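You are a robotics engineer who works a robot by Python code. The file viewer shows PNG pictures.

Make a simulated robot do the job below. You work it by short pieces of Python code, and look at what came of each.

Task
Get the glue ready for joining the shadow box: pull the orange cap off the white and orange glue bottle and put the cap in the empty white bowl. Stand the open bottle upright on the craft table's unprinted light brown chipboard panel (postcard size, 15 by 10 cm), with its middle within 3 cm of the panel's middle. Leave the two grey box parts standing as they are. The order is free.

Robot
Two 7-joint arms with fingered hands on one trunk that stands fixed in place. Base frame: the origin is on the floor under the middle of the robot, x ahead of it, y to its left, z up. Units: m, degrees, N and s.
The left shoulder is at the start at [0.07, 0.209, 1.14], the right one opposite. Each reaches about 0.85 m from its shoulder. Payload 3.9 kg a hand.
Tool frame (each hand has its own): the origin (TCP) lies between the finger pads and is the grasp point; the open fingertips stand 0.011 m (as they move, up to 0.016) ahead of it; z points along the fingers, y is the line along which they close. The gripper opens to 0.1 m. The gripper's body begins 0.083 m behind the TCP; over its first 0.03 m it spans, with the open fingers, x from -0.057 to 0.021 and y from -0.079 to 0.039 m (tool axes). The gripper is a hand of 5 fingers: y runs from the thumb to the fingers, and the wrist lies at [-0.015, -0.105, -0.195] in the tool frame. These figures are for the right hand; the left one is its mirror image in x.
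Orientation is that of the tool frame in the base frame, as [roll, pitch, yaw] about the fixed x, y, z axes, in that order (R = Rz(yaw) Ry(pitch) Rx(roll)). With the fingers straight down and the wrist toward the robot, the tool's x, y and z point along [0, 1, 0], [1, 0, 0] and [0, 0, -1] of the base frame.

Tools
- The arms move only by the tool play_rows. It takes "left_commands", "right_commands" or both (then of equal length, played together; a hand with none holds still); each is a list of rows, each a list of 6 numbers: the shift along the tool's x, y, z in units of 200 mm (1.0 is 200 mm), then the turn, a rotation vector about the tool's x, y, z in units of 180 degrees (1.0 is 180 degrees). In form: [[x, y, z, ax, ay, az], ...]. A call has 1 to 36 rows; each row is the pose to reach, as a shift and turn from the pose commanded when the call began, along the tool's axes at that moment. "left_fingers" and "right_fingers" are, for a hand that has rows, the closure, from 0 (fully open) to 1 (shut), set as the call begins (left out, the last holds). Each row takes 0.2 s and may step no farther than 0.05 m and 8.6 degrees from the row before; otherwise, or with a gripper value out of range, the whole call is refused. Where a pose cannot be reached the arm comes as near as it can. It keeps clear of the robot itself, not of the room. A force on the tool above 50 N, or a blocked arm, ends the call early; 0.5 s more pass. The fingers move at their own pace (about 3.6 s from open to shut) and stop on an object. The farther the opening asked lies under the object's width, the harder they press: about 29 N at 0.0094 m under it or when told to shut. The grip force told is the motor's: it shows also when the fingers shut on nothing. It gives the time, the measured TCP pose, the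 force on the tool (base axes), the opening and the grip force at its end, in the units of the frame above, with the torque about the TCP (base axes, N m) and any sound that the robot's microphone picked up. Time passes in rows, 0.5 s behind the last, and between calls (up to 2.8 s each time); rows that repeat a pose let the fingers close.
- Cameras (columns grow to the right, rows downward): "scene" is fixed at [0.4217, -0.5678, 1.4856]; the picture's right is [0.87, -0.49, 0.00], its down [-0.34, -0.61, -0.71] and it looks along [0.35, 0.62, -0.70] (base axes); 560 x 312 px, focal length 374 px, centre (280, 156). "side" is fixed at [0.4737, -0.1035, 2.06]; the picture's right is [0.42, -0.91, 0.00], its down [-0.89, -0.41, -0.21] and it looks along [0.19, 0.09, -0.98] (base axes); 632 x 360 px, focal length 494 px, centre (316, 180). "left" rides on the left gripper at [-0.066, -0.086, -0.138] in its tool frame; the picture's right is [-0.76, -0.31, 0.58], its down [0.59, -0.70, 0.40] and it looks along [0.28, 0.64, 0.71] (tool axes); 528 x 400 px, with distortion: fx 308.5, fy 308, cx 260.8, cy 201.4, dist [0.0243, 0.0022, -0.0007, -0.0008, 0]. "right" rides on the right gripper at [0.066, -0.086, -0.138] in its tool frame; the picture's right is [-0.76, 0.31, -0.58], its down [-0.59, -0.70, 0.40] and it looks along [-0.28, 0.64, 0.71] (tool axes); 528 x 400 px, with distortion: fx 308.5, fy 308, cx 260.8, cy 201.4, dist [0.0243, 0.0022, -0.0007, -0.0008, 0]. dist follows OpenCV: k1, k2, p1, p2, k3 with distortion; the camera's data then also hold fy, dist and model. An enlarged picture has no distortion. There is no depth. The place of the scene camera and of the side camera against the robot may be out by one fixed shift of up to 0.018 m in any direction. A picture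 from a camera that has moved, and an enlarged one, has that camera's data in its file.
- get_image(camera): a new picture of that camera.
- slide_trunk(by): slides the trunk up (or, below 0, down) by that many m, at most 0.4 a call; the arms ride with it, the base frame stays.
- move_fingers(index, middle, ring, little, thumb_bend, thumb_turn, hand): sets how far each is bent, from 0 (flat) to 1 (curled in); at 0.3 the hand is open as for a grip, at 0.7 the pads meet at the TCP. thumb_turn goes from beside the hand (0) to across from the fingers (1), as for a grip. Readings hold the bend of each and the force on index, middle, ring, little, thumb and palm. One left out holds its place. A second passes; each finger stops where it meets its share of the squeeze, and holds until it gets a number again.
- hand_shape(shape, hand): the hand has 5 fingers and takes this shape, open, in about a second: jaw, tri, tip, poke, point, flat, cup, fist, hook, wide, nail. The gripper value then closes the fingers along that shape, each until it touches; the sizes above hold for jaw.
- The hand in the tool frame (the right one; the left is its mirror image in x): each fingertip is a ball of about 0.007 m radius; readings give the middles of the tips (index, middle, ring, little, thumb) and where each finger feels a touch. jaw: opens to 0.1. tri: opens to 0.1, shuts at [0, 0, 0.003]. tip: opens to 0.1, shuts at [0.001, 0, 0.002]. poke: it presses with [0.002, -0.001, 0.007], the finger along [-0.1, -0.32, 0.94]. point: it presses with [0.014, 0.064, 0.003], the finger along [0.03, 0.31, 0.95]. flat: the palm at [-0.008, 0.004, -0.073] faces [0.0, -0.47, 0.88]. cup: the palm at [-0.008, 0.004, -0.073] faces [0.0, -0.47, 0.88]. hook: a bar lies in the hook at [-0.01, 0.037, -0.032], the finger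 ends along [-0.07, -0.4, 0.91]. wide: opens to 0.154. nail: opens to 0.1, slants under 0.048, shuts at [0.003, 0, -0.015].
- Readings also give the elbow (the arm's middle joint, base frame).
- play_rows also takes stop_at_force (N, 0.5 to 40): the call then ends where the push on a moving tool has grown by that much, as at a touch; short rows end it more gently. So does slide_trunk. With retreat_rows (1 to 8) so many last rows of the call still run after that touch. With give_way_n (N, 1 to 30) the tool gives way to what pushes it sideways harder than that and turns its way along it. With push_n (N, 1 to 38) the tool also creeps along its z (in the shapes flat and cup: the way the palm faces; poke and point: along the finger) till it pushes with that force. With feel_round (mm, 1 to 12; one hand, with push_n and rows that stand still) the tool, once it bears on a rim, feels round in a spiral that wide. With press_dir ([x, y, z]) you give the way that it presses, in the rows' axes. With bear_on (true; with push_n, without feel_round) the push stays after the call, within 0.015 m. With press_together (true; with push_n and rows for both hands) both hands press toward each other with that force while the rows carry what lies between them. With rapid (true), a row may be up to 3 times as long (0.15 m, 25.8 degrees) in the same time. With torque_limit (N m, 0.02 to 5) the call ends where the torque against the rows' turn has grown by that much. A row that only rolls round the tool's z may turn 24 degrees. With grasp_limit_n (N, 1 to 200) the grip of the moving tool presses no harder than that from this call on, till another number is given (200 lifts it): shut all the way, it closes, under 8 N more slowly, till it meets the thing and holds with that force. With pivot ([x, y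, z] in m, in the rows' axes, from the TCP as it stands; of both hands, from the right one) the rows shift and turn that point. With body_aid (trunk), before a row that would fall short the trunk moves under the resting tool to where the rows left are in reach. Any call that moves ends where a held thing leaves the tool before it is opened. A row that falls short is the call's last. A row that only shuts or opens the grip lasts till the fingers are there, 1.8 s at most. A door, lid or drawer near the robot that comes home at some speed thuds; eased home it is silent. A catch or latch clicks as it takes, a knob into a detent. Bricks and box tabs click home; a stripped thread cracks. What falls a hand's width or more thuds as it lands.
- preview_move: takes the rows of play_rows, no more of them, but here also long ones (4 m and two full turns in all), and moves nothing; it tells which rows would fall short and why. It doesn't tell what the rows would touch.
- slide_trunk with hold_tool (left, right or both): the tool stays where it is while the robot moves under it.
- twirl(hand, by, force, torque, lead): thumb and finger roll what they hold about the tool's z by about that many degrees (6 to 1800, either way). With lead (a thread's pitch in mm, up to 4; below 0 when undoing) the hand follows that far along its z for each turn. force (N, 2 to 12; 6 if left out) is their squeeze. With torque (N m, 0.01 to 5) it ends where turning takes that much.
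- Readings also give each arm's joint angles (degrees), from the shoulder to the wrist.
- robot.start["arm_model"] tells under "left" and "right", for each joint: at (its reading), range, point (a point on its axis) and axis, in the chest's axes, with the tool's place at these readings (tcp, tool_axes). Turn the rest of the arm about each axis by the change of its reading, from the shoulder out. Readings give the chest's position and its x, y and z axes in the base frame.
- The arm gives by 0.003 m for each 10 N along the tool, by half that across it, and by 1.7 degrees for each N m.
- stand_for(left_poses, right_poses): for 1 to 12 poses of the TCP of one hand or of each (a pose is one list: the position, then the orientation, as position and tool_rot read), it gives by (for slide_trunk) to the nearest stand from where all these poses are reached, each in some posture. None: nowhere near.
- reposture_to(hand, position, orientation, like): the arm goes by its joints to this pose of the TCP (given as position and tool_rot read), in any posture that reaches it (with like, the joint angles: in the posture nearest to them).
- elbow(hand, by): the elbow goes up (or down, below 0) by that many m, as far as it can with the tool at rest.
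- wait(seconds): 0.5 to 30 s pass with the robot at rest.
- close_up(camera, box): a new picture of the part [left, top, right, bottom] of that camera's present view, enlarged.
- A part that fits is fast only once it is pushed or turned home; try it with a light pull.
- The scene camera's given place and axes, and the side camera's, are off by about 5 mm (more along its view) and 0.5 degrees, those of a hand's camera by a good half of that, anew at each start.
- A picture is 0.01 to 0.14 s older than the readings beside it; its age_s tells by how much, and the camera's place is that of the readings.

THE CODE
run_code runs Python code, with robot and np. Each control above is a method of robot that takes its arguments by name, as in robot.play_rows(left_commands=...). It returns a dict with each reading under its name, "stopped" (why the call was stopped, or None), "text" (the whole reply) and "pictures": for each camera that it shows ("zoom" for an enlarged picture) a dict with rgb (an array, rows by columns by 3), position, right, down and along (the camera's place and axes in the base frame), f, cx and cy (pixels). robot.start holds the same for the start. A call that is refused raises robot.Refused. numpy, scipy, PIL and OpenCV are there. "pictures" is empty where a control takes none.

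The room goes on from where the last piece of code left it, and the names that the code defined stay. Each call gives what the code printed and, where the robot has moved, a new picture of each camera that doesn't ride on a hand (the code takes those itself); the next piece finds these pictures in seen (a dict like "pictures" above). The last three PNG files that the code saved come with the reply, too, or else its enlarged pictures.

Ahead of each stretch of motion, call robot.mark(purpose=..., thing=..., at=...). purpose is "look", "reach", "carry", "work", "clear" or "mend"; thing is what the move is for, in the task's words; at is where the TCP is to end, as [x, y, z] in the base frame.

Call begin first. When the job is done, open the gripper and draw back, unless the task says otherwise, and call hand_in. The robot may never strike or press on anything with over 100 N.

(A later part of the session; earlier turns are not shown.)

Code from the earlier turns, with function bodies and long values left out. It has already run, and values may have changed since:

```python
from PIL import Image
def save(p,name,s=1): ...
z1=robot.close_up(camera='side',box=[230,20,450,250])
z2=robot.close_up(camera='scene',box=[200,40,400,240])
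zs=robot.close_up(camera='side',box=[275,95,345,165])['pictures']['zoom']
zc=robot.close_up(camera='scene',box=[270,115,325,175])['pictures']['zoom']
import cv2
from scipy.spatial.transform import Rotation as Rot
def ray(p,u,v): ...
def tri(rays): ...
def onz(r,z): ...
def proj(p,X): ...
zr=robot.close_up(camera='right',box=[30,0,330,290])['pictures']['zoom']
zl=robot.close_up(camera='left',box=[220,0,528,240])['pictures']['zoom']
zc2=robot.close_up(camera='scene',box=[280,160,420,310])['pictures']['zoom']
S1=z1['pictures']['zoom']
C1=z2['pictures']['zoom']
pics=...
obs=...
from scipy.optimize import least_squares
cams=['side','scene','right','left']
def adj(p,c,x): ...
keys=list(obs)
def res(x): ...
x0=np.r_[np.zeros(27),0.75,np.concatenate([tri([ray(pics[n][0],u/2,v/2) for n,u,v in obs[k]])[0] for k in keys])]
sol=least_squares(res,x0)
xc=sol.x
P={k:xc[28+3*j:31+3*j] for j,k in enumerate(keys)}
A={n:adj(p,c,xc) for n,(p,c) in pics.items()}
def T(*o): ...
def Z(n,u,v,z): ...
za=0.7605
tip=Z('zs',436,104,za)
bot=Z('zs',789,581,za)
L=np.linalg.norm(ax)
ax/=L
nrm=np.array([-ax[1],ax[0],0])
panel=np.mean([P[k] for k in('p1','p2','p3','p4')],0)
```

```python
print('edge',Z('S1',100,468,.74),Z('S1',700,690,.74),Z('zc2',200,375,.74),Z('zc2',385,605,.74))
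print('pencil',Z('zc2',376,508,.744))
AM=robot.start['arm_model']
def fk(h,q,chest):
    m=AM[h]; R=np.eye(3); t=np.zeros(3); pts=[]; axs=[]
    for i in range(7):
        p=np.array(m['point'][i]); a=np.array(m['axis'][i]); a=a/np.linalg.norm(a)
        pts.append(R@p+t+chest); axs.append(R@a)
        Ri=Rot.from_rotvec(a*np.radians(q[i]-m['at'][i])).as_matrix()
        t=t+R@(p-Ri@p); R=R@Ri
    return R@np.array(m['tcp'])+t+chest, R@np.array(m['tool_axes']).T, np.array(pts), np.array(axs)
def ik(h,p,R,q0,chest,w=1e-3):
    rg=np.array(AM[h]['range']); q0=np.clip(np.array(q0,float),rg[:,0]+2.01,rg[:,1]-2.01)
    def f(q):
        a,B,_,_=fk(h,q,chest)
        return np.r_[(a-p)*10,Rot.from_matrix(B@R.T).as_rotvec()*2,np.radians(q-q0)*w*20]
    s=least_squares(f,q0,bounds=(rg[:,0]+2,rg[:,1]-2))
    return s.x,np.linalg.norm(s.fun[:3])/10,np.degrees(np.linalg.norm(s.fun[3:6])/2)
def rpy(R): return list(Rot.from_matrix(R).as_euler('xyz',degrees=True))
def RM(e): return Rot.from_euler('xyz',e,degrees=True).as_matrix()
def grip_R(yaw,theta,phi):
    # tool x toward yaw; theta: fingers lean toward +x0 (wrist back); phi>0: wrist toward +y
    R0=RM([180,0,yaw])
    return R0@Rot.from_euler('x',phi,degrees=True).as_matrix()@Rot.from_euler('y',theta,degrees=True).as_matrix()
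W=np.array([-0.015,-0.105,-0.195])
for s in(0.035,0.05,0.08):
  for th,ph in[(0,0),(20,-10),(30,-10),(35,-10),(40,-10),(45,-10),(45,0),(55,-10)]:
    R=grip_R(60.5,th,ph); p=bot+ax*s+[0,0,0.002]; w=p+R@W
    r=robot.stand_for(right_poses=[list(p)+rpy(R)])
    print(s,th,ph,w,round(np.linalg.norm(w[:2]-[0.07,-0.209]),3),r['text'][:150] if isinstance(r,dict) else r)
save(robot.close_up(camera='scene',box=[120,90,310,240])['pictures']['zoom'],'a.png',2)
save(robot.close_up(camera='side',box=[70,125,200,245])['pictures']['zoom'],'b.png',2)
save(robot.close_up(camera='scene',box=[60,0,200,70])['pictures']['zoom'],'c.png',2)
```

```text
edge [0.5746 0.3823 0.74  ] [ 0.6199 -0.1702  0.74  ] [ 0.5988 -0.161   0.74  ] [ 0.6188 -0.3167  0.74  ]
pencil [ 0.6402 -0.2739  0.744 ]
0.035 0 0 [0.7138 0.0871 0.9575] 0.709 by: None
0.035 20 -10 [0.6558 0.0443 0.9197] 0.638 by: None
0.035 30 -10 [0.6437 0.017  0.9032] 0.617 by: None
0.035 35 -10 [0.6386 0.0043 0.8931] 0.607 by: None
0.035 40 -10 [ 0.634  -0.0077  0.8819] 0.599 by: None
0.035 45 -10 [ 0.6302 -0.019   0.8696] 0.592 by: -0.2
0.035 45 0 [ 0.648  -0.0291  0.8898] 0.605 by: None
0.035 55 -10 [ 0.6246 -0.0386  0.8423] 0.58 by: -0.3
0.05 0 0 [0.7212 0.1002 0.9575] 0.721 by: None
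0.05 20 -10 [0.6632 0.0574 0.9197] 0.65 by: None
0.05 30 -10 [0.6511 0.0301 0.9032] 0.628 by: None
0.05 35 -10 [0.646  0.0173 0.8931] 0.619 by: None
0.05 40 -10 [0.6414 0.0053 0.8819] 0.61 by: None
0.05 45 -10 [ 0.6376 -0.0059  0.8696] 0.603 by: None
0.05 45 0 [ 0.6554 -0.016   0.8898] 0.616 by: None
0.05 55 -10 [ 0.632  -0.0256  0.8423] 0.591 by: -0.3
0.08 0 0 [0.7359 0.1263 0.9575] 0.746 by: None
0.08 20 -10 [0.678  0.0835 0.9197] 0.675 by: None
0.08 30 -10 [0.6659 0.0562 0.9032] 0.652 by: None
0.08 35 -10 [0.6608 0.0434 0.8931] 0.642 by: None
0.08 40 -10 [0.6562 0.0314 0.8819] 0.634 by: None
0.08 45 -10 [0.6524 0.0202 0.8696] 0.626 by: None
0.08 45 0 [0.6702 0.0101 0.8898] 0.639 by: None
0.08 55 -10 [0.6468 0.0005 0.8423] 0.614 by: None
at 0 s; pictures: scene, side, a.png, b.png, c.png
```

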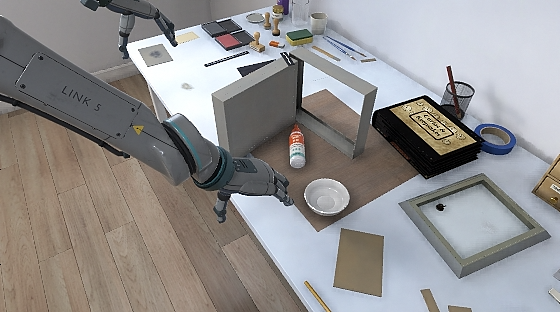

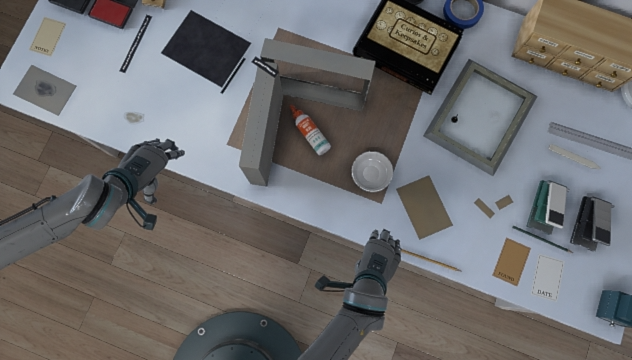

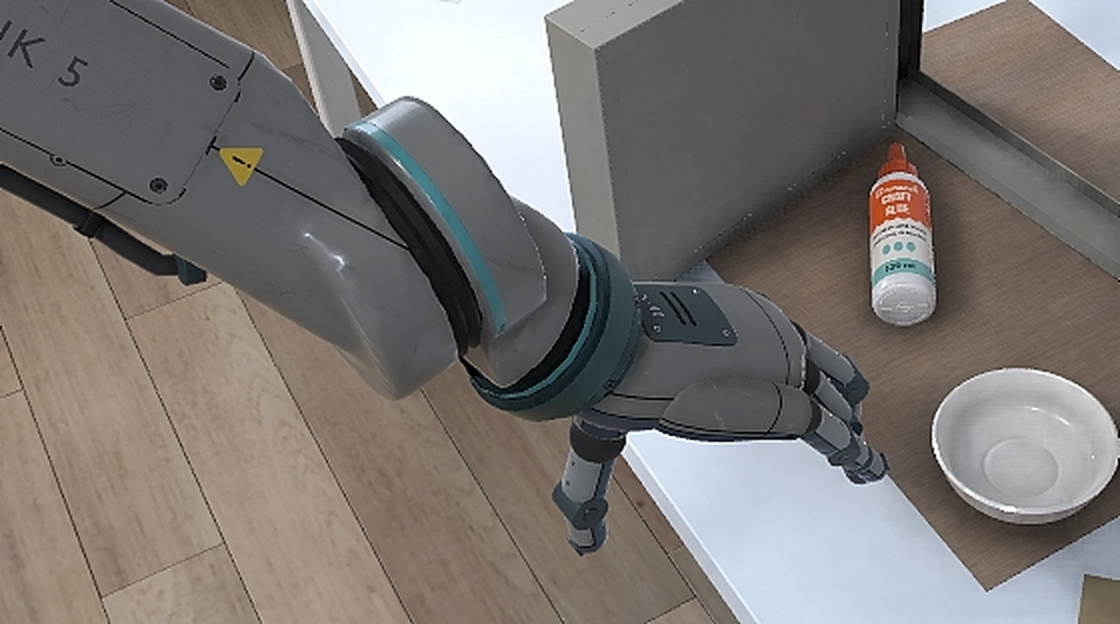

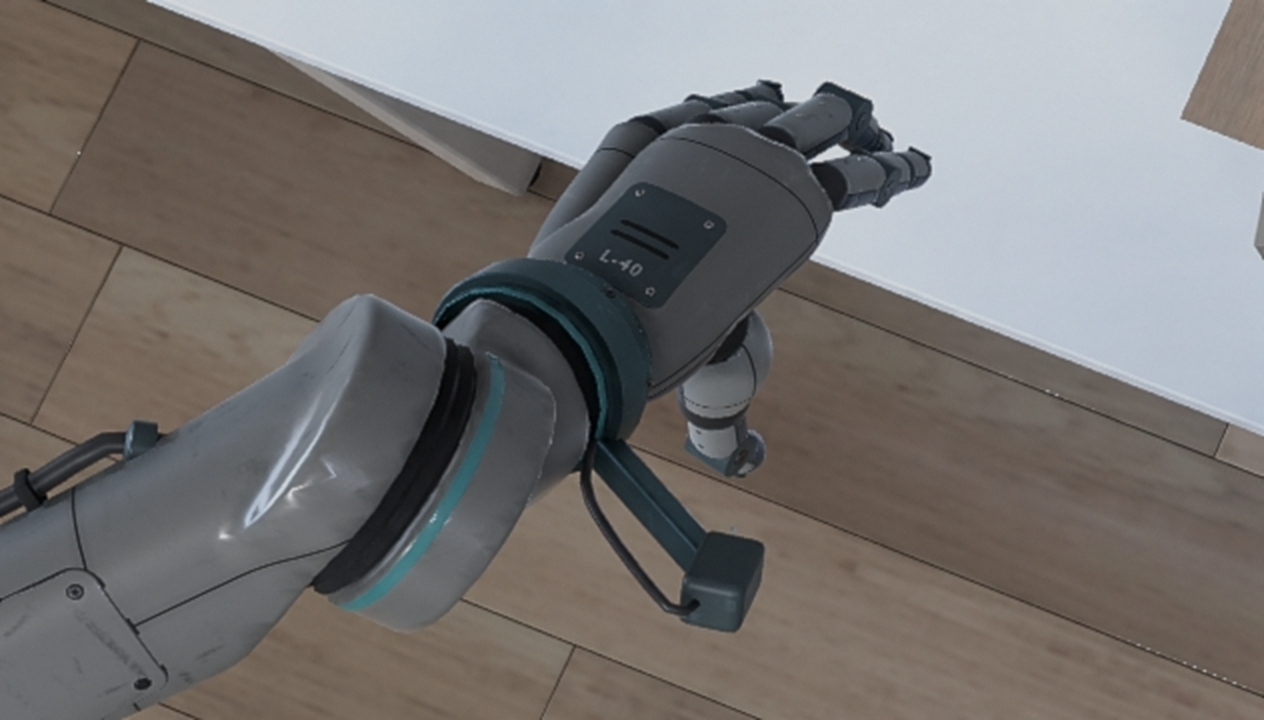

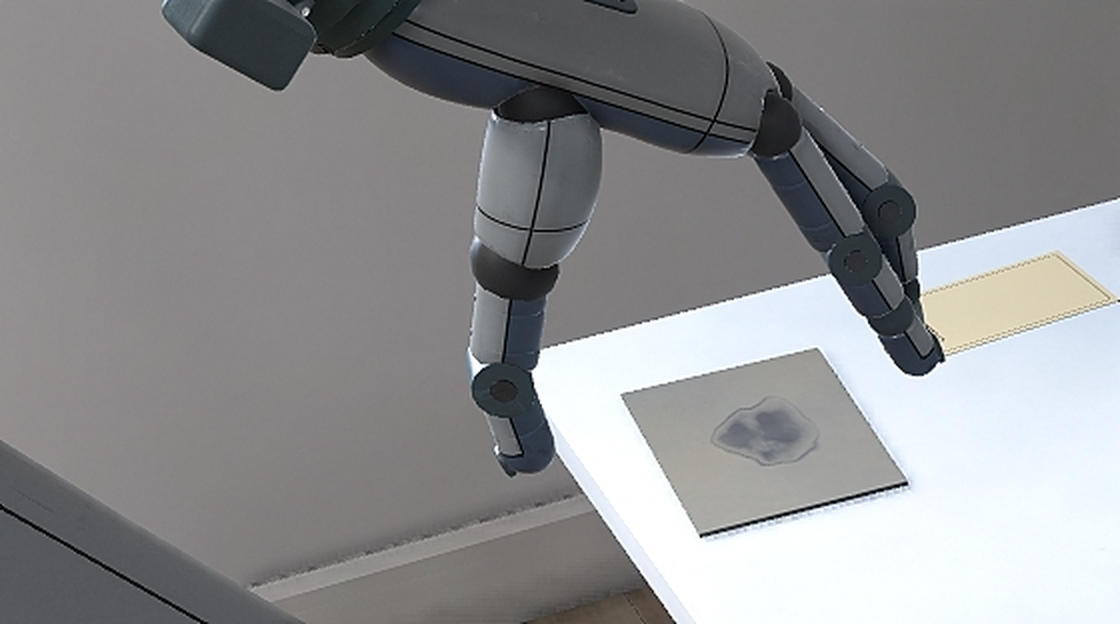

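```python
st=robot.start
cur={h:(np.array(st[h+'_position']),RM(st[h+'_tool_rot'])) for h in('left','right')}
def rows_of(h,poses,frm=None):
    p0,R0=frm or cur[h]
    return [list(map(float,np.r_[R0.T@(np.array(p)-p0)/0.2,Rot.from_matrix(R0.T@R).as_rotvec()/np.pi])) for p,R in poses]
for s,th,ph in [(0.035,45,-10),(0.035,35,-10),(0.035,30,-10),(0.05,45,-10),(0.05,40,-10),(0.05,35,-10),(0.06,45,-10),(0.05,40,-15)]:
    R=grip_R(60.5,th,ph); p=bot+ax*s+[0,0,0.002+0.22]; w=p+R@W
    r=robot.preview_move(right_commands=rows_of('right',[(p,R)]))
    print(s,th,ph,round(np.linalg.norm(w-[0.07,-0.209,1.14]),3),r['text'])
print(r.keys())
for q4 in(2,10,20,30,40):
    q=list(AM['right']['at']);q[3]=q4
    _,_,pts,_=fk('right',q,np.zeros(3));print(q4,np.linalg.norm(pts[5]-pts[1]))
```

```text
0.035 45 -10 0.594 every row is in reach
right fingertips at the last pose, as now bent (base frame): [[0.86, 0.027, 0.996], [0.86, 0.017, 0.982], [0.854, 0.003, 0.973], [0.837, -0.017, 0.976], [0.763, 0.079, 0.97]]
0.035 35 -10 0.608 right hand would fall short: row 1 (row 1: the arm would meet the robot's body; short by 0.171 m and 22.0 degrees; another posture of the arm reaches the last pose; with body_aid the robot looks for a place from which the rows are in reach)
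right fingertips at the last pose, as now bent (base frame): [[0.861, 0.028, 0.995], [0.859, 0.015, 0.983], [0.852, 0.001, 0.977], [0.835, -0.018, 0.984], [0.763, 0.079, 0.97]]
0.035 30 -10 0.617 right hand would fall short: row 1 (row 1: the arm would meet the robot's body; short by 0.208 m and 25.0 degrees; another posture of the arm reaches the last pose; with body_aid the robot looks for a place from which the rows are in reach)
right fingertips at the last pose, as now bent (base frame): [[0.861, 0.028, 0.995], [0.858, 0.015, 0.984], [0.851, 0.0, 0.979], [0.834, -0.018, 0.988], [0.763, 0.079, 0.97]]
0.05 45 -10 0.605 every row is in reach
right fingertips at the last pose, as now bent (base frame): [[0.868, 0.04, 0.996], [0.867, 0.03, 0.982], [0.861, 0.016, 0.973], [0.845, -0.004, 0.976], [0.771, 0.092, 0.97]]
0.05 40 -10 0.611 right hand would fall short: row 1 (row 1: the arm would meet the robot's body; short by 0.144 m and 19.0 degrees; another posture of the arm reaches the last pose; with body_aid the robot looks for a place from which the rows are in reach)
right fingertips at the last pose, as now bent (base frame): [[0.868, 0.04, 0.996], [0.867, 0.029, 0.982], [0.86, 0.015, 0.975], [0.844, -0.004, 0.98], [0.771, 0.092, 0.97]]
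0.05 35 -10 0.619 right hand would fall short: row 1 (row 1: the arm would meet the robot's body; short by 0.201 m and 25.0 degrees; another posture of the arm reaches the last pose; with body_aid the robot looks for a place from which the rows are in reach)
right fingertips at the last pose, as now bent (base frame): [[0.868, 0.041, 0.995], [0.866, 0.028, 0.983], [0.859, 0.014, 0.977], [0.843, -0.005, 0.984], [0.771, 0.092, 0.97]]
0.06 45 -10 0.612 every row is in reach
right fingertips at the last pose, as now bent (base frame): [[0.873, 0.049, 0.996], [0.872, 0.038, 0.982], [0.866, 0.025, 0.973], [0.85, 0.005, 0.976], [0.776, 0.101, 0.97]]
0.05 40 -15 0.606 every row is in reach
right fingertips at the last pose, as now bent (base frame): [[0.867, 0.041, 1.001], [0.867, 0.029, 0.988], [0.861, 0.015, 0.98], [0.844, -0.004, 0.985], [0.772, 0.092, 0.965]]
dict_keys(['stopped', 'text', 'every row is in reach', 'right fingertips at the last pose, as now bent (base frame)', 'pictures'])
2 0.626002282377675
10 0.6278607617292191
20 0.6259084382686928
30 0.6192214834092676
40 0.6078517406007493
at 0 s; pictures: scene, side
```

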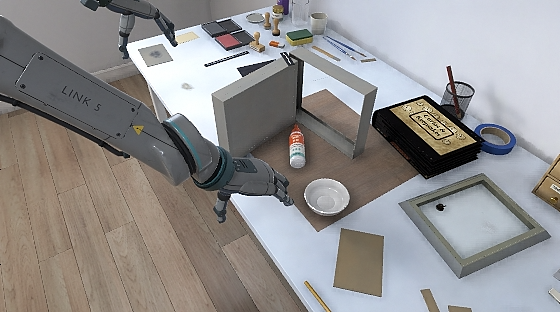

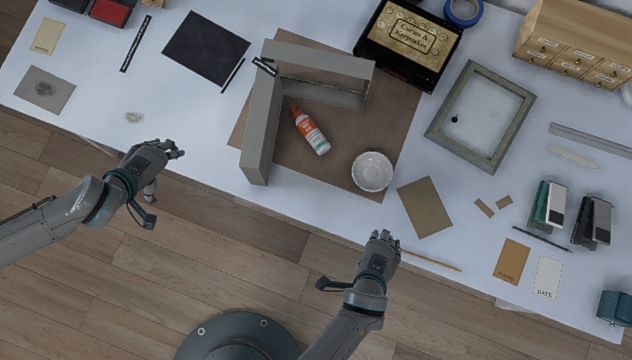

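```python
def swivel(h,q,chest):
    _,_,pts,_=fk(h,q,chest); s,e,w=pts[1],pts[3],pts[5]
    u=(w-s)/np.linalg.norm(w-s); up=np.array([0,0,1.])-u*u[2]; up/=np.linalg.norm(up)
    out=np.cross(u,up)*(1 if h=='right' else -1)
    return np.degrees(np.arctan2((e-s)@out,(e-s)@up))
rng=np.random.default_rng(0)
def ik_sw(h,p,R,sw,chest,n=8):
    rg=np.array(AM[h]['range']); out=[]
    def f(q):
        a,B,_,_=fk(h,q,chest)
        return np.r_[(a-p)*10,Rot.from_matrix(B@R.T).as_rotvec()*2,np.radians(swivel(h,q,chest)-sw)]
    for i in range(n):
        q0=np.r_[110,20,0,70,rng.uniform(-150,150),rng.choice([-50,50]),rng.uniform(-150,150)]
        s=least_squares(f,q0,bounds=(rg[:,0],rg[:,1]),max_nfev=40)
        if s.cost<1e-5 and not any(np.abs(s.x-o).max()<3 for o in out): out.append(s.x)
    return out
def upright_R(head):
    # right hand, tool x up, tool z heading 'head'
    z=np.array([np.cos(np.radians(head)),np.sin(np.radians(head)),0]);x=np.array([0,0,1.])
    return np.c_[x,np.cross(z,x),z]
chest=np.array([0,0,0.94])
keysR={'G1':(bot+ax*0.048+[0,0,0.008],grip_R(60.5,40,-10)),
'L1':(np.array([0.665,-0.06,0.768]),grip_R(90,40,-10)),
'G2':(np.array([0.665,-0.025,0.759]),grip_R(90,0,0)),
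'U':(np.array([0.66,-0.08,0.87]),upright_R(50)),
'PL':(np.array([0.77,-0.287,0.826]),upright_R(40))}
import time;t=time.time()
for k,(p,R) in keysR.items():
    for sw in(20,60,100):
        print(k,sw,[np.round(q).astype(int).tolist() for q in ik_sw('right',p,R,sw,chest,6)])
print(time.time()-t,swivel('right',AM['right']['at'],chest),swivel('left',AM['left']['at'],chest))
```

```text
G1 20 [[105, -13, 24, 38, 93, 23, -70], [105, -13, 24, 38, -76, -23, 122]]
G1 60 [[95, -3, 60, 38, -107, -37, 121], [95, -3, 60, 38, 54, 37, -78]]
G1 100 [[82, 0, 98, 38, 24, 47, -94], [82, 0, 98, 38, -132, -47, 111]]
L1 20 [[133, 14, 14, 94, 114, -23, -94], [133, 14, 14, 94, -78, 23, 74]]
L1 60 [[115, 41, 48, 94, 64, 8, -90]]
L1 100 [[72, 49, 105, 94, -104, -38, 70], [72, 49, 105, 94, 57, 38, -130]]
G2 20 [[132, -1, 28, 80, 108, 36, -127], [132, -1, 28, 80, -54, -36, 71]]
G2 60 [[113, 19, 60, 80, -82, -64, 85], [113, 19, 61, 80, 63, 64, -130]]
G2 100 [[84, 24, 101, 80, -101, -91, 84], [84, 24, 101, 80, 25, 91, -150]]
U 20 [[137, 13, 15, 113, -31, 71, 56]]
U 60 [[118, 44, 44, 113, -34, 62, 23]]
U 100 [[64, 55, 105, 113, -30, 51, -13]]
PL 20 [[120, 26, 7, 81, -44, 56, 74]]
PL 60 [[104, 51, 47, 81, -49, 40, 49], [104, 51, 47, 81, 152, -40, -110]]
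PL 100 [[58, 56, 114, 81, 153, -23, -157], [58, 56, 114, 81, -38, 23, 11]]
3.949211359024048 -19.134299472059997 64.02033214348222
at 0 s; pictures: none, as the robot has not moved
```

```python
from PIL import ImageDraw
def cambox(h):
    sg=1 if h=='right' else -1
    c=np.array([0.066*sg,-0.086,-0.138]); r=np.array([-0.76,0.31*sg,-0.58*sg]); d=np.array([-0.59*sg,-0.70,0.40]); a=np.array([-0.28*sg,0.64,0.71])
    return np.array([c+i*0.021*r+j*0.016*d+k*a for i in(-1,1) for j in(-1,1) for k in(0,-0.028)])
def shot(cam,box): 
    p=robot.close_up(camera=cam,box=box)['pictures']['zoom']
    return adj(p,cam,xc) if cam in('side','scene') else p
def overlay(p,pts,name,s=2,col='red'):
    im=Image.fromarray(np.asarray(p['rgb']).astype('uint8')); im=im.resize((im.width*s,im.height*s),Image.LANCZOS); d=ImageDraw.Draw(im)
    for u,v in proj(p,pts)*s: d.ellipse([u-2,v-2,u+2,v+2],fill=col)
    im.save(name)
pl,Rl=cur['left']
pts=np.vstack([cambox('left'),st['left_fingertips'],[[0.015,-0.105,-0.195]]])@Rl.T+pl
overlay(shot('side',[70,125,200,245]),pts,'a.png')
overlay(shot('scene',[60,0,200,70]),pts,'b.png')
pr,Rr=cur['right']
pts=np.vstack([cambox('right'),st['right_fingertips'],[W]])@Rr.T+pr
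overlay(shot('scene',[150,100,310,240]),pts,'c.png')
w0=np.array([0.645,0.1213]); wd=np.array([0.897,0.197])-w0; wd/=np.linalg.norm(wd); wn=np.array([wd[1],-wd[0]])
def dwall(X):
    X=np.atleast_2d(X); a=(X[:,:2]-w0)@wd; n=(X[:,:2]-w0)@wn
    da=np.maximum(0,np.maximum(-a,a-0.28)); dn=np.maximum(0,np.maximum(n,-0.047-n)); dz=np.maximum(0,X[:,2]-0.957)
    return np.sqrt(da**2+dn**2+dz**2)
for s,th,ph in[(0.048,40,-10),(0.047,44,-8),(0.045,42,-8),(0.045,45,-5)]:
    R=grip_R(60.5,th,ph);p=bot+ax*s+[0,0,0.008]
    print(s,th,ph,dwall(cambox('right')@R.T+p).min(),dwall(p+R@W),np.linalg.norm(p+R@W-[0.07,-0.209,0.97]))
```

```text
0.048 40 -10 0.02197646911867248 [0.1178] 0.6142755654153608
0.047 44 -8 0.03396132101232716 [0.1297] 0.6108118713530999
0.045 42 -8 0.031433298590768384 [0.127] 0.61162324327555
0.045 45 -5 0.04260792273745985 [0.1364] 0.6113152212782462
at 0 s; pictures: a.png, b.png, c.png
```

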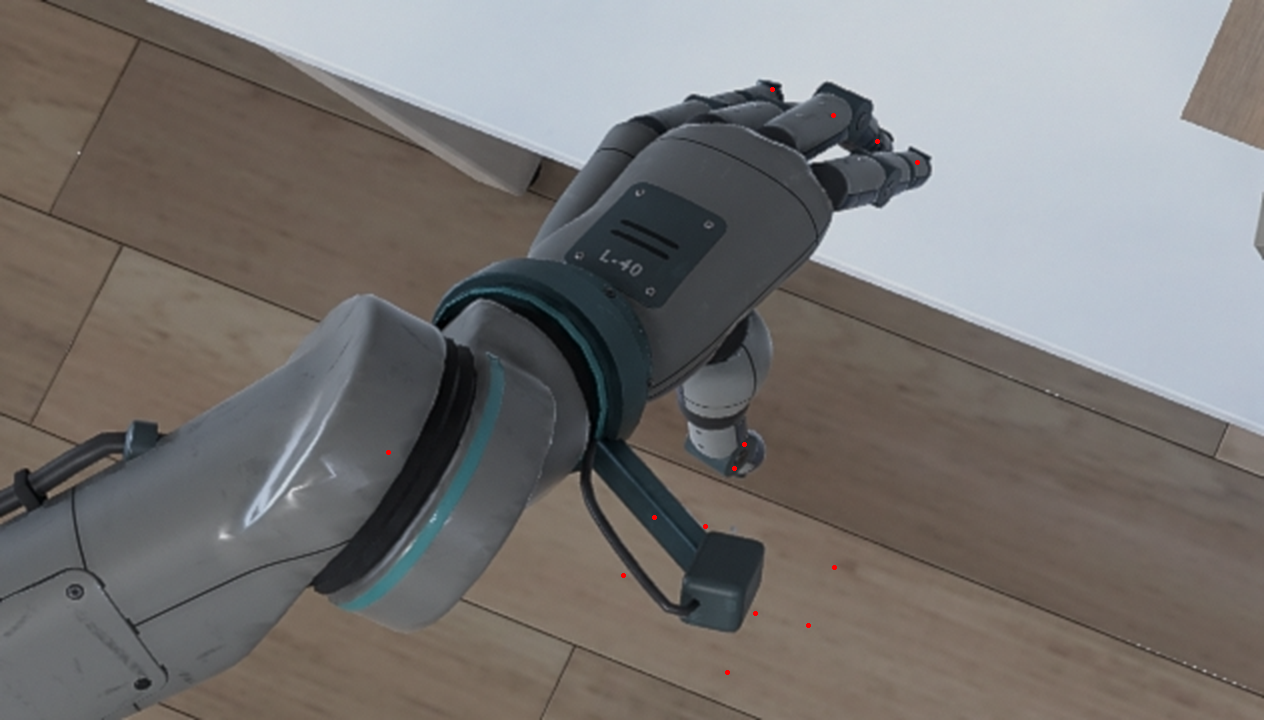

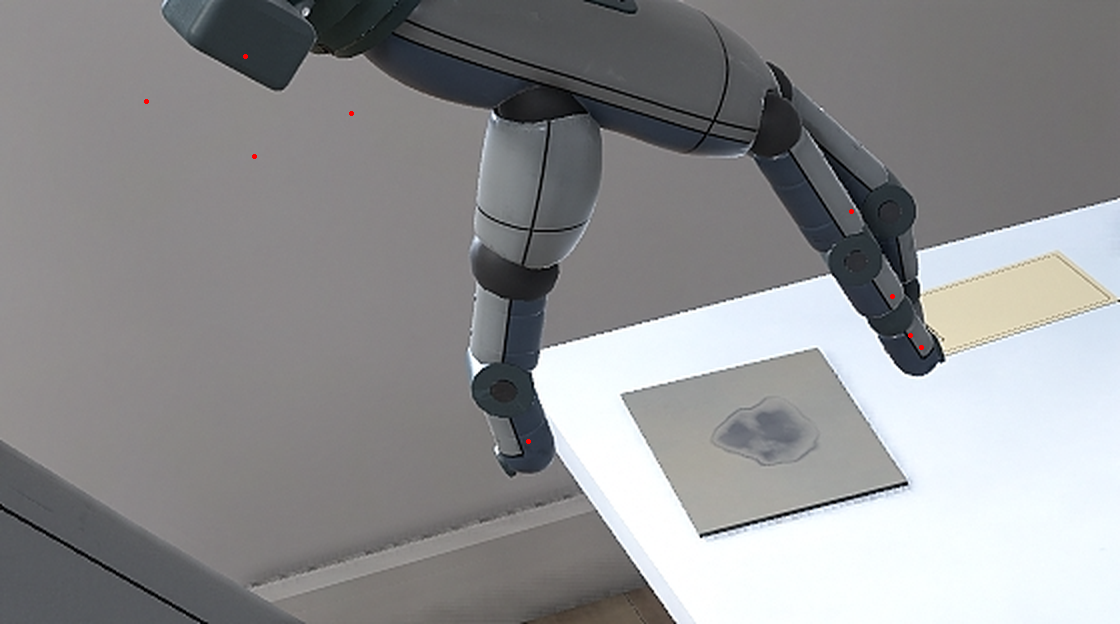

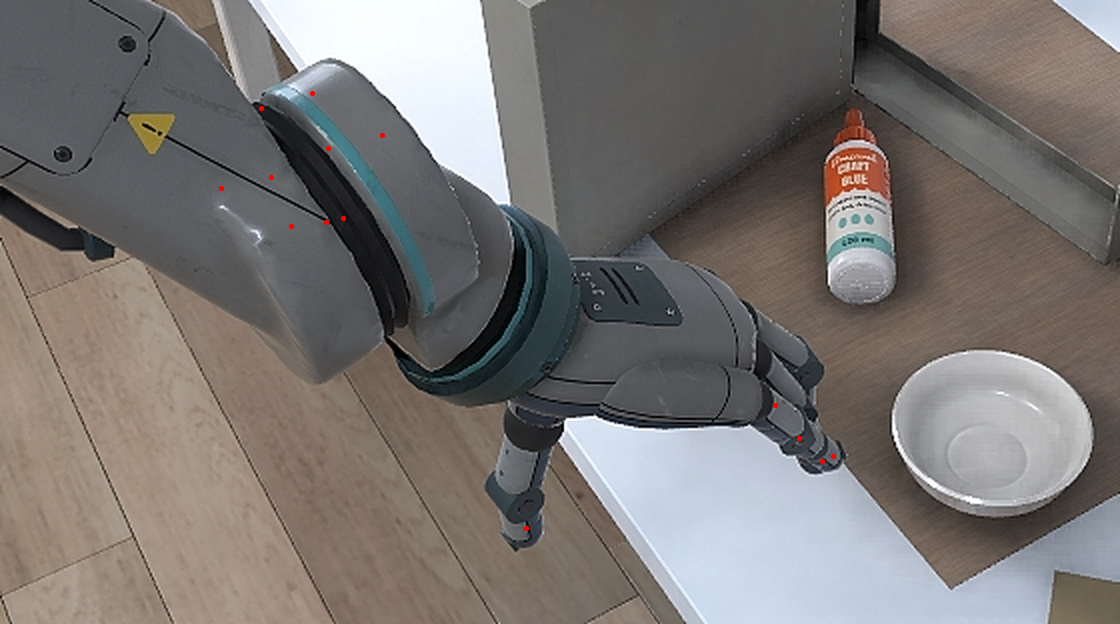

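```python
RG1=grip_R(60.5,42,-8); pG1=bot+ax*0.045+np.array([0,0,0.008])-0.001*np.array([ax[1],-ax[0],0])
pre=pG1-ax*0.045+np.array([-0.01,0,0.055])
chest0=np.array([0,0,1.1409])
sols=ik_sw('right',pre+[0,0,0.17],RG1,65,chest0,8); print(sols)
qpre=[q for q in sols if q[5]<0][0]
q0=np.array(st['right_joint angles'])
for t in np.linspace(0,1,9):
    q=q0+(qpre-q0)*t; p,R,pts,_=fk('right',q,chest0)
    print(p,np.round(rpy(R)),pts[3],dwall(cambox('right')@R.T+p).min())
print(pG1,pre)
```

```text
[array([101.7104,  14.1975,  64.5042,  63.6026,  41.8537,  42.0285,
       -68.724 ]), array([ 101.7043,   14.1994,   64.4925,   63.6042, -116.4235,  -42.0082,
        133.0481])]
[ 0.5682 -0.1894  0.9563] [180.   0.  90.] [ 0.2208 -0.1272  1.3744] 0.3005362666946708
[ 0.5848 -0.1237  0.9218] [-179.   -2.   95.] [ 0.2484 -0.1418  1.3591] 0.24366973415078932
[ 0.5988 -0.0561  0.9017] [180.  -6.  99.] [ 0.2734 -0.1566  1.3404] 0.19795757701394592
[0.6139 0.0067 0.8976] [177. -11. 100.] [ 0.2955 -0.1716  1.3189] 0.16663185871459504
[0.6339 0.0575 0.9087] [174. -17.  99.] [ 0.3143 -0.187   1.2951] 0.15032318949365295
[0.662  0.0889 0.9309] [171. -23.  96.] [ 0.3295 -0.2028  1.2694] 0.14356708469617702
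[0.6987 0.095  0.9577] [168. -30.  90.] [ 0.3411 -0.2192  1.2424] 0.13963874258044112
[0.7414 0.0718 0.9811] [167. -36.  81.] [ 0.3488 -0.2361  1.2146] 0.14766742195813026
[0.7844 0.0185 0.9935] [169. -41.  68.] [ 0.3525 -0.2535  1.1864] 0.17225273559037405
[0.8166 0.0577 0.7685] [0.7844 0.0185 0.8235]
at 0 s; pictures: none, as the robot has not moved
```

```python
from scipy.spatial.transform import Slerp, RotationSpline
from scipy.interpolate import PchipInterpolator
dz=np.array([0,0,0.17])
Y2=82; a2=np.array([np.cos(np.radians(Y2)),np.sin(np.radians(Y2)),0]); bot2=np.array([0.655,-0.115,0.7605])
RL1=grip_R(Y2,42,-8); pL1=bot2+a2*0.045+[0,0,0.008]
RG2=grip_R(Y2,0,0); pG2=bot2+a2*0.085
seq=[(pre,RG1),(pG1,RG1),(pG1+[-0.01,-0.02,0.03],RG1),(pL1+[0,0,0.03],RL1),(pL1,RL1),(pG2,RG2),(pG2+[0,0,0.08],RG2),(np.array([0.66,-0.08,0.87]),upright_R(50)),(np.array([0.77,-0.287,0.87]),upright_R(40)),(np.array([0.77,-0.287,0.826]),upright_R(40))]
r=robot.preview_move(right_commands=rows_of('right',[(p+dz,R) for p,R in seq])); print(r['text'])
for mid in([0.66,-0.17,1.0],[0.70,-0.12,1.0]):
    r=robot.preview_move(right_commands=rows_of('right',[(np.array(mid),grip_R(75,35,-5))]+[(p+dz,R) for p,R in seq])); print(r['text'])
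```

```text
right hand would fall short: row 8, 9, 10 (row 8: joint 3, 5 at its end (1 is at the shoulder); short by 0.005 m and 11.0 degrees; another posture of the arm reaches the last pose; with body_aid the robot looks for a place from which the rows are in reach)
right fingertips at the last pose, as now bent (base frame): [[0.805, -0.328, 1.002], [0.809, -0.327, 0.985], [0.806, -0.33, 0.968], [0.787, -0.34, 0.953], [0.734, -0.24, 0.996]]
right hand would fall short: row 9, 10, 11 (row 9: joint 3, 5 at its end (1 is at the shoulder); short by 0.005 m and 11.0 degrees; another posture of the arm reaches the last pose; with body_aid the robot looks for a place from which the rows are in reach)
right fingertips at the last pose, as now bent (base frame): [[0.805, -0.328, 1.002], [0.809, -0.327, 0.985], [0.806, -0.33, 0.968], [0.787, -0.34, 0.953], [0.734, -0.24, 0.996]]
right hand would fall short: row 9, 10, 11 (row 9: joint 3, 5 at its end (1 is at the shoulder); short by 0.005 m and 11.0 degrees; another posture of the arm reaches the last pose; with body_aid the robot looks for a place from which the rows are in reach)
right fingertips at the last pose, as now bent (base frame): [[0.805, -0.328, 1.002], [0.809, -0.327, 0.985], [0.806, -0.33, 0.968], [0.787, -0.34, 0.953], [0.734, -0.24, 0.996]]
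at 0 s; pictures: scene, side
```

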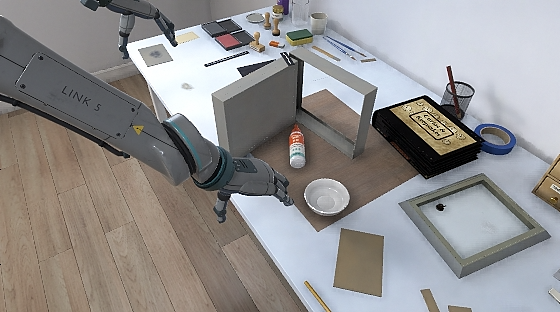

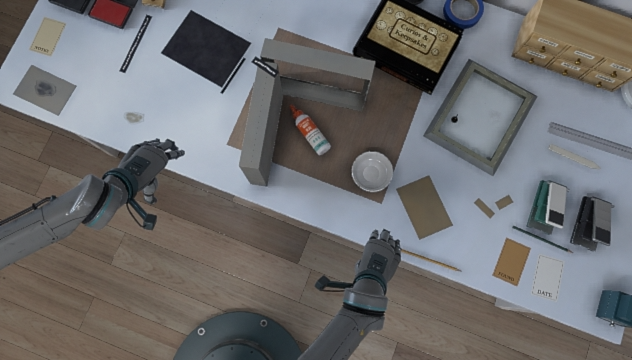

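```python
def handpts(h):
    sg=1 if h=='right' else -1
    b=np.array([[x*sg,y,z] for x in(-0.058,-0.017,0.024) for y in(-0.068,0,0.067) for z in(-0.127,-0.06,0.011)])
    return np.vstack([b,cambox(h)])
def jpath(h,qa,qb,chest,pr=False):
    ps=[];dm=[]
    for t in np.linspace(0,1,13):
        p,R,pts,_=fk(h,qa+(qb-qa)*t,chest);ps.append(p);dm.append(dwall(handpts(h)@R.T+p).min())
        if pr: print(p,np.round(rpy(R)),round(dm[-1],3))
    ps=np.array(ps);u=ps[-1]-ps[0];Ln=np.linalg.norm(u);u/=Ln
    dev=np.linalg.norm(np.cross(ps-ps[0],u),axis=1).max()
    return round(dev,3),round(np.linalg.norm(np.diff(ps,axis=0),axis=1).sum()/Ln,2),round(min(dm),3),round(ps[:,2].min(),3)
for g in([0.784,0.0185,0.993],[0.76,-0.03,1.01],[0.74,-0.07,1.02]):
    for sw in(30,55,75):
        for q in ik_sw('right',np.array(g),RG1,sw,chest0,6):
            print(g,sw,np.round(q).astype(int),jpath('right',q0,q,chest0))
```

```text
[0.784, 0.0185, 0.993] 30 [117   1  33  64  62  25 -47] (np.float64(0.048), np.float64(1.12), np.float64(0.07), np.float64(0.954))
[0.784, 0.0185, 0.993] 30 [ 117    1   33   64 -106  -25  146] (np.float64(0.061), np.float64(1.13), np.float64(0.059), np.float64(0.934))
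[0.784, 0.0185, 0.993] 55 [107  11  55  64  48  37 -62] (np.float64(0.121), np.float64(1.56), np.float64(0.022), np.float64(0.94))
[0.784, 0.0185, 0.993] 75 [ 96  16  74  64  36  46 -75] (np.float64(0.195), np.float64(2.07), np.float64(0.005), np.float64(0.924))
[0.76, -0.03, 1.01] 30 [125   9  31  77  52  24 -37] (np.float64(0.053), np.float64(1.15), np.float64(0.102), np.float64(0.954))
[0.76, -0.03, 1.01] 55 [113  22  53  77  44  38 -59] (np.float64(0.125), np.float64(1.67), np.float64(0.052), np.float64(0.939))
[0.76, -0.03, 1.01] 55 [ 113   22   53   77 -117  -38  140] (np.float64(0.125), np.float64(1.53), np.float64(0.064), np.float64(0.907))
[0.76, -0.03, 1.01] 75 [ 100   28   73   77 -120  -48  131] (np.float64(0.194), np.float64(2.05), np.float64(0.015), np.float64(0.881))
[0.76, -0.03, 1.01] 75 [100  28  73  77  35  48 -74] (np.float64(0.201), np.float64(2.3), np.float64(0.012), np.float64(0.921))
[0.74, -0.07, 1.02] 30 [131  15  28  86  45  22 -31] (np.float64(0.056), np.float64(1.19), np.float64(0.134), np.float64(0.955))
[0.74, -0.07, 1.02] 30 [ 131   15   28   86 -124  -22  161] (np.float64(0.061), np.float64(1.19), np.float64(0.136), np.float64(0.938))
[0.74, -0.07, 1.02] 55 [118  29  50  86  42  37 -58] (np.float64(0.126), np.float64(1.79), np.float64(0.084), np.float64(0.94))
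[0.74, -0.07, 1.02] 55 [ 118   29   50   86 -119  -37  141] (np.float64(0.123), np.float64(1.64), np.float64(0.103), np.float64(0.91))
[0.74, -0.07, 1.02] 75 [103  36  71  86  35  48 -74] (np.float64(0.206), np.float64(2.56), np.float64(0.031), np.float64(0.921))
at 0 s; pictures: none, as the robot has not moved
```

```python
g=np.array([0.762,-0.028,1.008])
qg=[q for q in ik_sw('right',g,RG1,40,chest0,10) if q[5]>0][0]; print(qg,jpath('right',q0,qg,chest0))
last=dict(st)
def upd(r,show=('right',)):
    global last
    last={**last,**{k:v for k,v in r.items()}}
    print('t',r.get('time'),'stopped',r['stopped'],'chest',last['chest position'])
    for h in show:
        for k in('position','tool_rot','wrist_force','torque','grip_width','finger_force','finger forces','bend','fingertips','joint angles','elbow'):
            print('  ',h,k,last.get(h+'_'+k))
    for k in r:
        if k not in st and k!='pictures': print('  *',k,r[k])
def meas(h): return np.array(last[h+'_position']),RM(last[h+'_tool_rot'])
robot.mark(purpose='reach',thing='glue bottle',at=[float(v) for v in pG1])
r=robot.reposture_to(hand='right',position=g.tolist(),orientation=[float(v) for v in rpy(RG1)],like=qg.tolist()); upd(r)
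cur['right']=(g,RG1)
if r['stopped'] is None and np.linalg.norm(meas('right')[0]-g)<0.01:
    r=robot.slide_trunk(by=-0.17); upd(r,('right','left'))
    r1=robot.get_image(camera='right')['pictures']['right']; save(r1,'a.png',2)
```

```text
[120.1559  14.1493  39.2964  76.358   49.6731  29.1949 -46.7419] (np.float64(0.079), np.float64(1.32), np.float64(0.08), np.float64(0.95))
t 3.6 stopped None chest [-0.0002, -0.0003, 1.1413]
   right position [0.7625, -0.029, 1.0087]
   right tool_rot [169.1, -41.3, 67.7]
   right wrist_force [0.1, 0.2, -0.3]
   right torque [-0.01, 0.0, 0.02]
   right grip_width 0.0998
   right finger_force 0.1
   right finger forces [0.0, 0.1, 0.0, 0.0, 0.1, 0.0]
   right bend [0.3, 0.3, 0.3, 0.3, 0.3, 0.98]
   right fingertips [[0.006, 0.0546, -0.0002], [-0.0107, 0.0565, 0.0044], [-0.0286, 0.0567, -0.0005], [-0.0431, 0.053, -0.022], [0.0006, -0.0583, 0.0028]]
   right joint angles [120.7, 13.5, 38.4, 76.4, 49.9, 29.0, -46.1]
   right elbow [0.324, -0.259, 1.2667]
t 6.3 stopped None chest [0.0004, -0.0003, 0.9694]
   right position [0.7625, -0.0283, 0.8389]
   right tool_rot [169.0, -41.2, 67.8]
   right wrist_force [0.3, -0.3, 0.0]
   right torque [0.03, 0.0, 0.02]
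   right grip_width 0.0998
   right finger_force 0.0
   right finger forces [0.0, 0.0, 0.1, 0.1, 0.0, 0.1]
   right bend [0.3, 0.3, 0.3, 0.3, 0.3, 0.98]
   right fingertips [[0.006, 0.0546, -0.0002], [-0.0107, 0.0565, 0.0044], [-0.0286, 0.0567, -0.0005], [-0.0431, 0.053, -0.022], [0.0006, -0.0583, 0.0028]]
   right joint angles [120.8, 13.5, 38.4, 76.4, 50.1, 28.9, -46.3]
   right elbow [0.3273, -0.257, 1.0941]
   left position [0.5354, 0.2681, 0.8806]
   left tool_rot [180.0, 0.0, 90.0]
   left wrist_force [0.8, -0.3, 0.3]
   left torque [0.03, -0.02, -0.02]
   left grip_width 0.0999
   left finger_force 0.1
   left finger forces [0.1, 0.0, 0.0, 0.1, 0.0, 0.0]
   left bend [0.3, 0.3, 0.3, 0.3, 0.3, 0.98]
   left fingertips [[-0.0065, 0.0556, 0.0], [0.0114, 0.0571, 0.0046], [0.0281, 0.0579, -0.0002], [0.043, 0.0543, -0.0217], [0.0006, -0.058, 0.0033]]
   left joint angles [164.7, 58.7, 22.3, 116.1, 77.4, 60.5, -151.5]
   left elbow [0.1401, 0.4503, 1.1139]
at 6 s; pictures: scene, side, a.png
```

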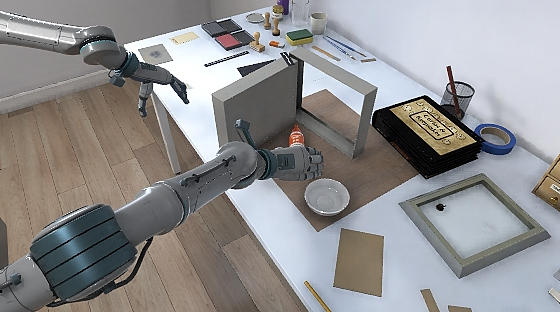

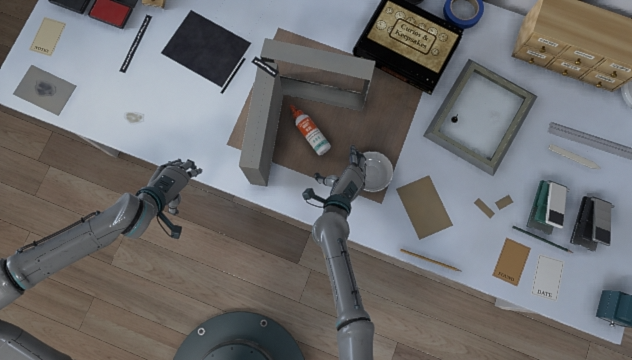

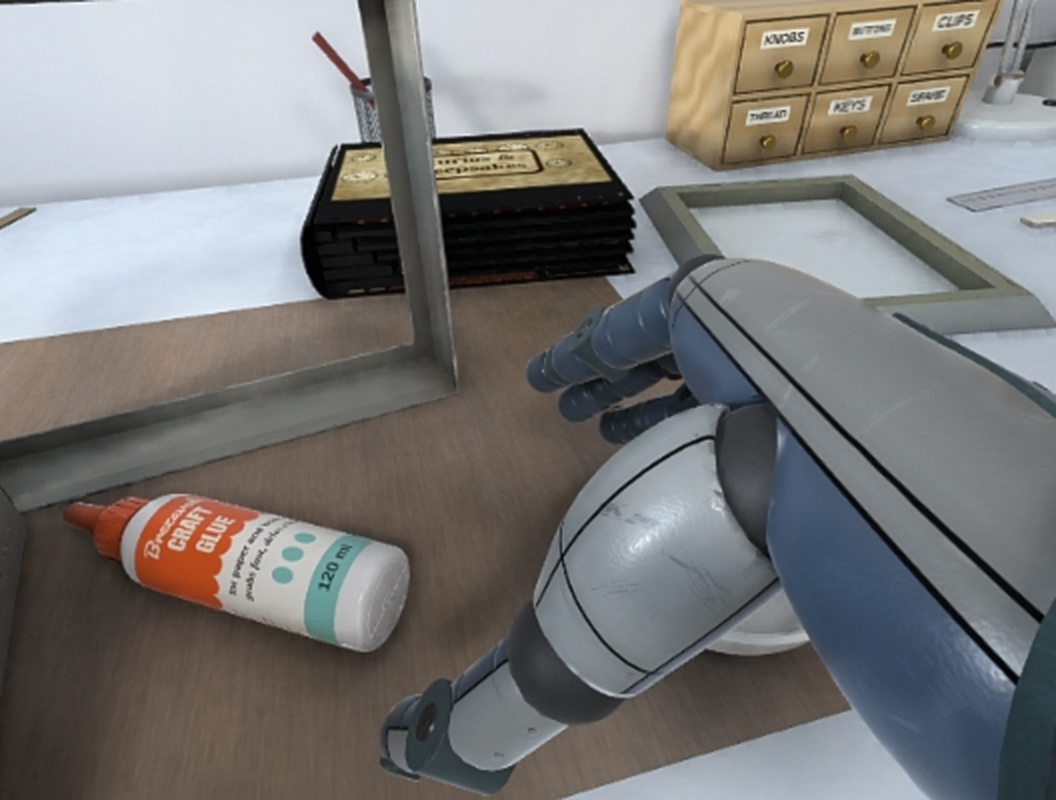

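```python
REF={c:np.c_[st['pictures'][c]['right'],st['pictures'][c]['down'],st['pictures'][c]['along']] for c in cams}
def adj(p,c,x):
    i=cams.index(c); M=np.c_[p['right'],p['down'],p['along']]@REF[c].T
    t=M@x[6*i:6*i+3]+(x[24:27] if i<2 else 0); R=Rot.from_rotvec(M@x[6*i+3:6*i+6]).as_matrix()
    q=dict(p); q['position']=np.array(p['position'])+t
    for a in('right','down','along'): q[a]=R@np.array(p[a])
    return q
pics['r1']=(r1,'right')
for k in('dot1','dot2','dot3','botc','frame_bot','fr'): print(k,proj(adj(r1,'right',xc),P[k])*2)
print(proj(adj(r1,'right',xc),tip)*2)
def bottle_pts(b,a):
    u=np.cross(a,[0.3,0.2,0.9]);u/=np.linalg.norm(u);v=np.cross(a,u)
    return np.array([b+a*s+r*(np.cos(t)*u+np.sin(t)*v) for s,r in[(0,0.0001),(0.005,0.021),(0.0125,0.021),(0.1055,0.021),(0.121,0.014),(0.135,0.013),(0.1415,0.0078),(0.163,0.0045)] for t in np.linspace(0,2*np.pi,16,endpoint=False)])
p,R=meas('right')
overlay(adj(r1,'right',xc),np.vstack([bottle_pts(bot,ax),np.array(last['right_fingertips'])@R.T+p]),'a.png')
cur['right']=meas('right'); cur['left']=meas('left')
for Y2 in(60.5,70,82):
    a2=np.array([np.cos(np.radians(Y2)),np.sin(np.radians(Y2)),0]); bot2=np.array([0.675,-0.05,0.7605])-0.085*a2
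    RL1=grip_R(Y2,42,-8); pL1=bot2+a2*0.045+[0,0,0.008]
    RG2=grip_R(Y2,0,0); pG2=bot2+a2*0.085
    seq=[(pre,RG1),(pG1,RG1),(pG1+[-0.01,-0.02,0.03],RG1),(pL1+[0,0,0.03],RL1),(pL1,RL1),(pG2,RG2),(pG2+[0,0,0.08],RG2),(np.array([0.66,-0.08,0.87]),upright_R(50)),(np.array([0.77,-0.287,0.87]),upright_R(40)),(np.array([0.77,-0.287,0.826]),upright_R(40))]
    print(Y2,robot.preview_move(right_commands=rows_of('right',seq))['text'])
```

```text
dot1 [[282.7245 579.7142]]
dot2 [[293.324  559.8049]]
dot3 [[305.3991 543.2534]]
botc [[390.4212 605.9415]]
frame_bot [[459.5814 395.2921]]
fr [[731.4252 353.0479]]
[[ 70.0327 514.4714]]
60.5 every row is in reach
right fingertips at the last pose, as now bent (base frame): [[0.805, -0.329, 0.829], [0.809, -0.328, 0.812], [0.806, -0.33, 0.795], [0.788, -0.34, 0.78], [0.735, -0.24, 0.824]]
70 every row is in reach
right fingertips at the last pose, as now bent (base frame): [[0.805, -0.329, 0.829], [0.809, -0.328, 0.812], [0.806, -0.33, 0.795], [0.788, -0.34, 0.78], [0.735, -0.24, 0.824]]
82 every row is in reach
right fingertips at the last pose, as now bent (base frame): [[0.805, -0.329, 0.829], [0.809, -0.328, 0.812], [0.806, -0.33, 0.795], [0.788, -0.34, 0.78], [0.735, -0.24, 0.824]]
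at 6 s; pictures: scene, side, a.png
```

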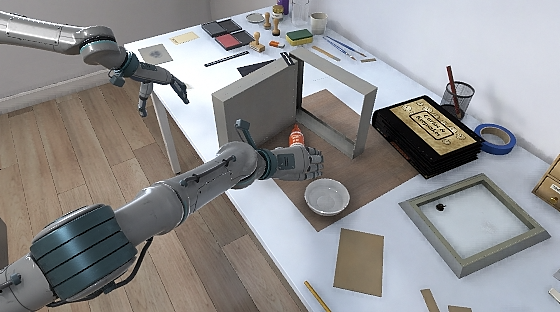

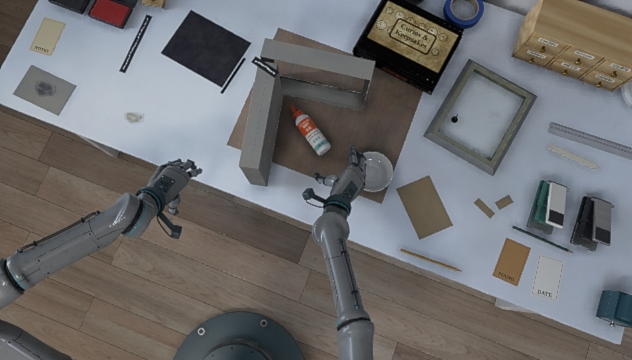

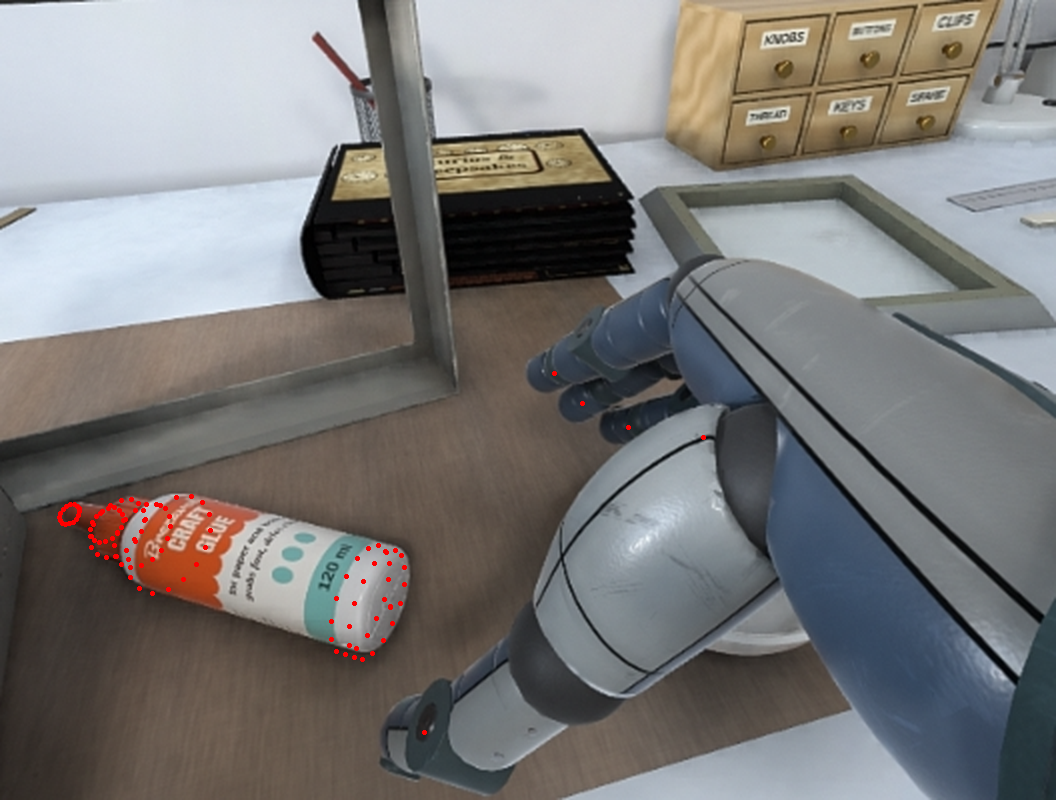

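```python
from scipy.interpolate import CubicSpline
def curve(way,smooth=True):
    # dense path through/near waypoints (corners rounded as a quadratic B-spline)
    ps=np.array([w[0] for w in way],float); R0=way[0][1]
    qs=Rot.from_matrix([w[1] for w in way]).as_quat()
    for i in range(1,len(qs)):
        if qs[i]@qs[i-1]<0: qs[i]*=-1
    X=np.c_[ps,qs]
    if smooth and len(X)>2:
        for _ in range(4):
            Y=[X[0]]
            for a,b in zip(X[:-1],X[1:]): Y+= [0.75*a+0.25*b,0.25*a+0.75*b]
            X=np.array(Y+[X[-1]])
    t=np.linspace(0,len(X)-1,600); X=np.array([np.interp(t,np.arange(len(X)),X[:,i]) for i in range(7)]).T
    return X
def plan(h,way,v=0.035,w=7.5,n=None,ramp=0.22):
    X=curve([cur[h]]+list(way)); Rs=Rot.from_quat(X[:,3:])
    c=np.r_[0,np.cumsum(np.maximum(np.linalg.norm(np.diff(X[:,:3],axis=0),axis=1)/v,np.degrees((Rs[1:]*Rs[:-1].inv()).magnitude())/w)+1e-9)]
    if n is None: n=max(2,int(np.ceil(c[-1]/(1-ramp))))
    tt=np.linspace(0,1,1001); vel=np.minimum(1,np.minimum(tt,1-tt)/ramp+0.08); s=np.r_[0,np.cumsum(vel[1:])]; s/=s[-1]
    cs=np.interp(np.arange(1,n+1)/n,tt,s)*c[-1]
    Y=np.array([np.interp(cs,c,X[:,i]) for i in range(7)]).T
    return [(y[:3],Rot.from_quat(y[3:]).as_matrix()) for y in Y]
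def play(right=None,left=None,rf=None,lf=None,check=True,**kw):
    a={}
    if right is not None: a['right_commands']=rows_of('right',right)
    if left is not None: a['left_commands']=rows_of('left',left)
    if check:
        t=robot.preview_move(**a)['text']
        if 'every row is in reach' not in t: raise RuntimeError(t)
    if rf is not None: a['right_fingers']=rf
    if lf is not None: a['left_fingers']=lf
    r=robot.play_rows(**a,**kw)
    hs=[h for h,x in(('right',right),('left',left)) if x is not None]
    upd(r,hs)
    for h,x in(('right',right),('left',left)):
        if x is not None: cur[h]=x[-1] if r['stopped'] is None else meas(h)
    return r
def fl(p): return [float(v) for v in p]
def cam(c): return adj(robot.get_image(camera=c)['pictures'][c],c,xc)
def shot(c,box): return adj(robot.close_up(camera=c,box=[int(v) for v in box])['pictures']['zoom'],c,xc)
cur['right']=(g-dz,RG1)
pG1=pG1+[0,0,0.001]
path=plan('right',[(pG1-ax*0.018+[0,0,0.04],RG1),(pG1,RG1)],v=0.022)
print(len(path))
r=play(right=path,rf=0.2)
p,R=meas('right')
overlay(cam('right'),np.vstack([bottle_pts(bot+[0,0,.001],ax),np.array(last['right_fingertips'])@R.T+p]),'a.png')
save(shot('side',[240,90,380,200]),'b.png',2)
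save(shot('scene',[240,90,340,180]),'c.png',2)
```

```text
8
t 8.2 stopped None chest [0.0006, -0.0001, 0.9694]
   right position [0.8168, 0.0592, 0.7696]
   right tool_rot [169.4, -41.5, 67.6]
   right wrist_force [0.2, -0.1, 0.4]
   right torque [0.0, -0.02, 0.04]
   right grip_width 0.0757
   right finger_force 0.0
   right finger forces [0.1, 0.1, 0.0, 0.1, 0.0, 0.1]
   right bend [0.39, 0.38, 0.38, 0.39, 0.38, 0.98]
   right fingertips [[0.0065, 0.0474, 0.0015], [-0.0114, 0.0471, 0.0041], [-0.0272, 0.0467, 0.0008], [-0.0434, 0.0459, -0.0169], [-0.0002, -0.0481, 0.0027]]
   right joint angles [98.2, -6.4, 41.3, 38.2, 69.6, 26.3, -66.0]
   right elbow [0.3534, -0.1561, 0.9866]
  * right joints allow a turn about the tool's z of [20.0, -10.0]
at 8 s; pictures: scene, side, a.png, b.png, c.png
```

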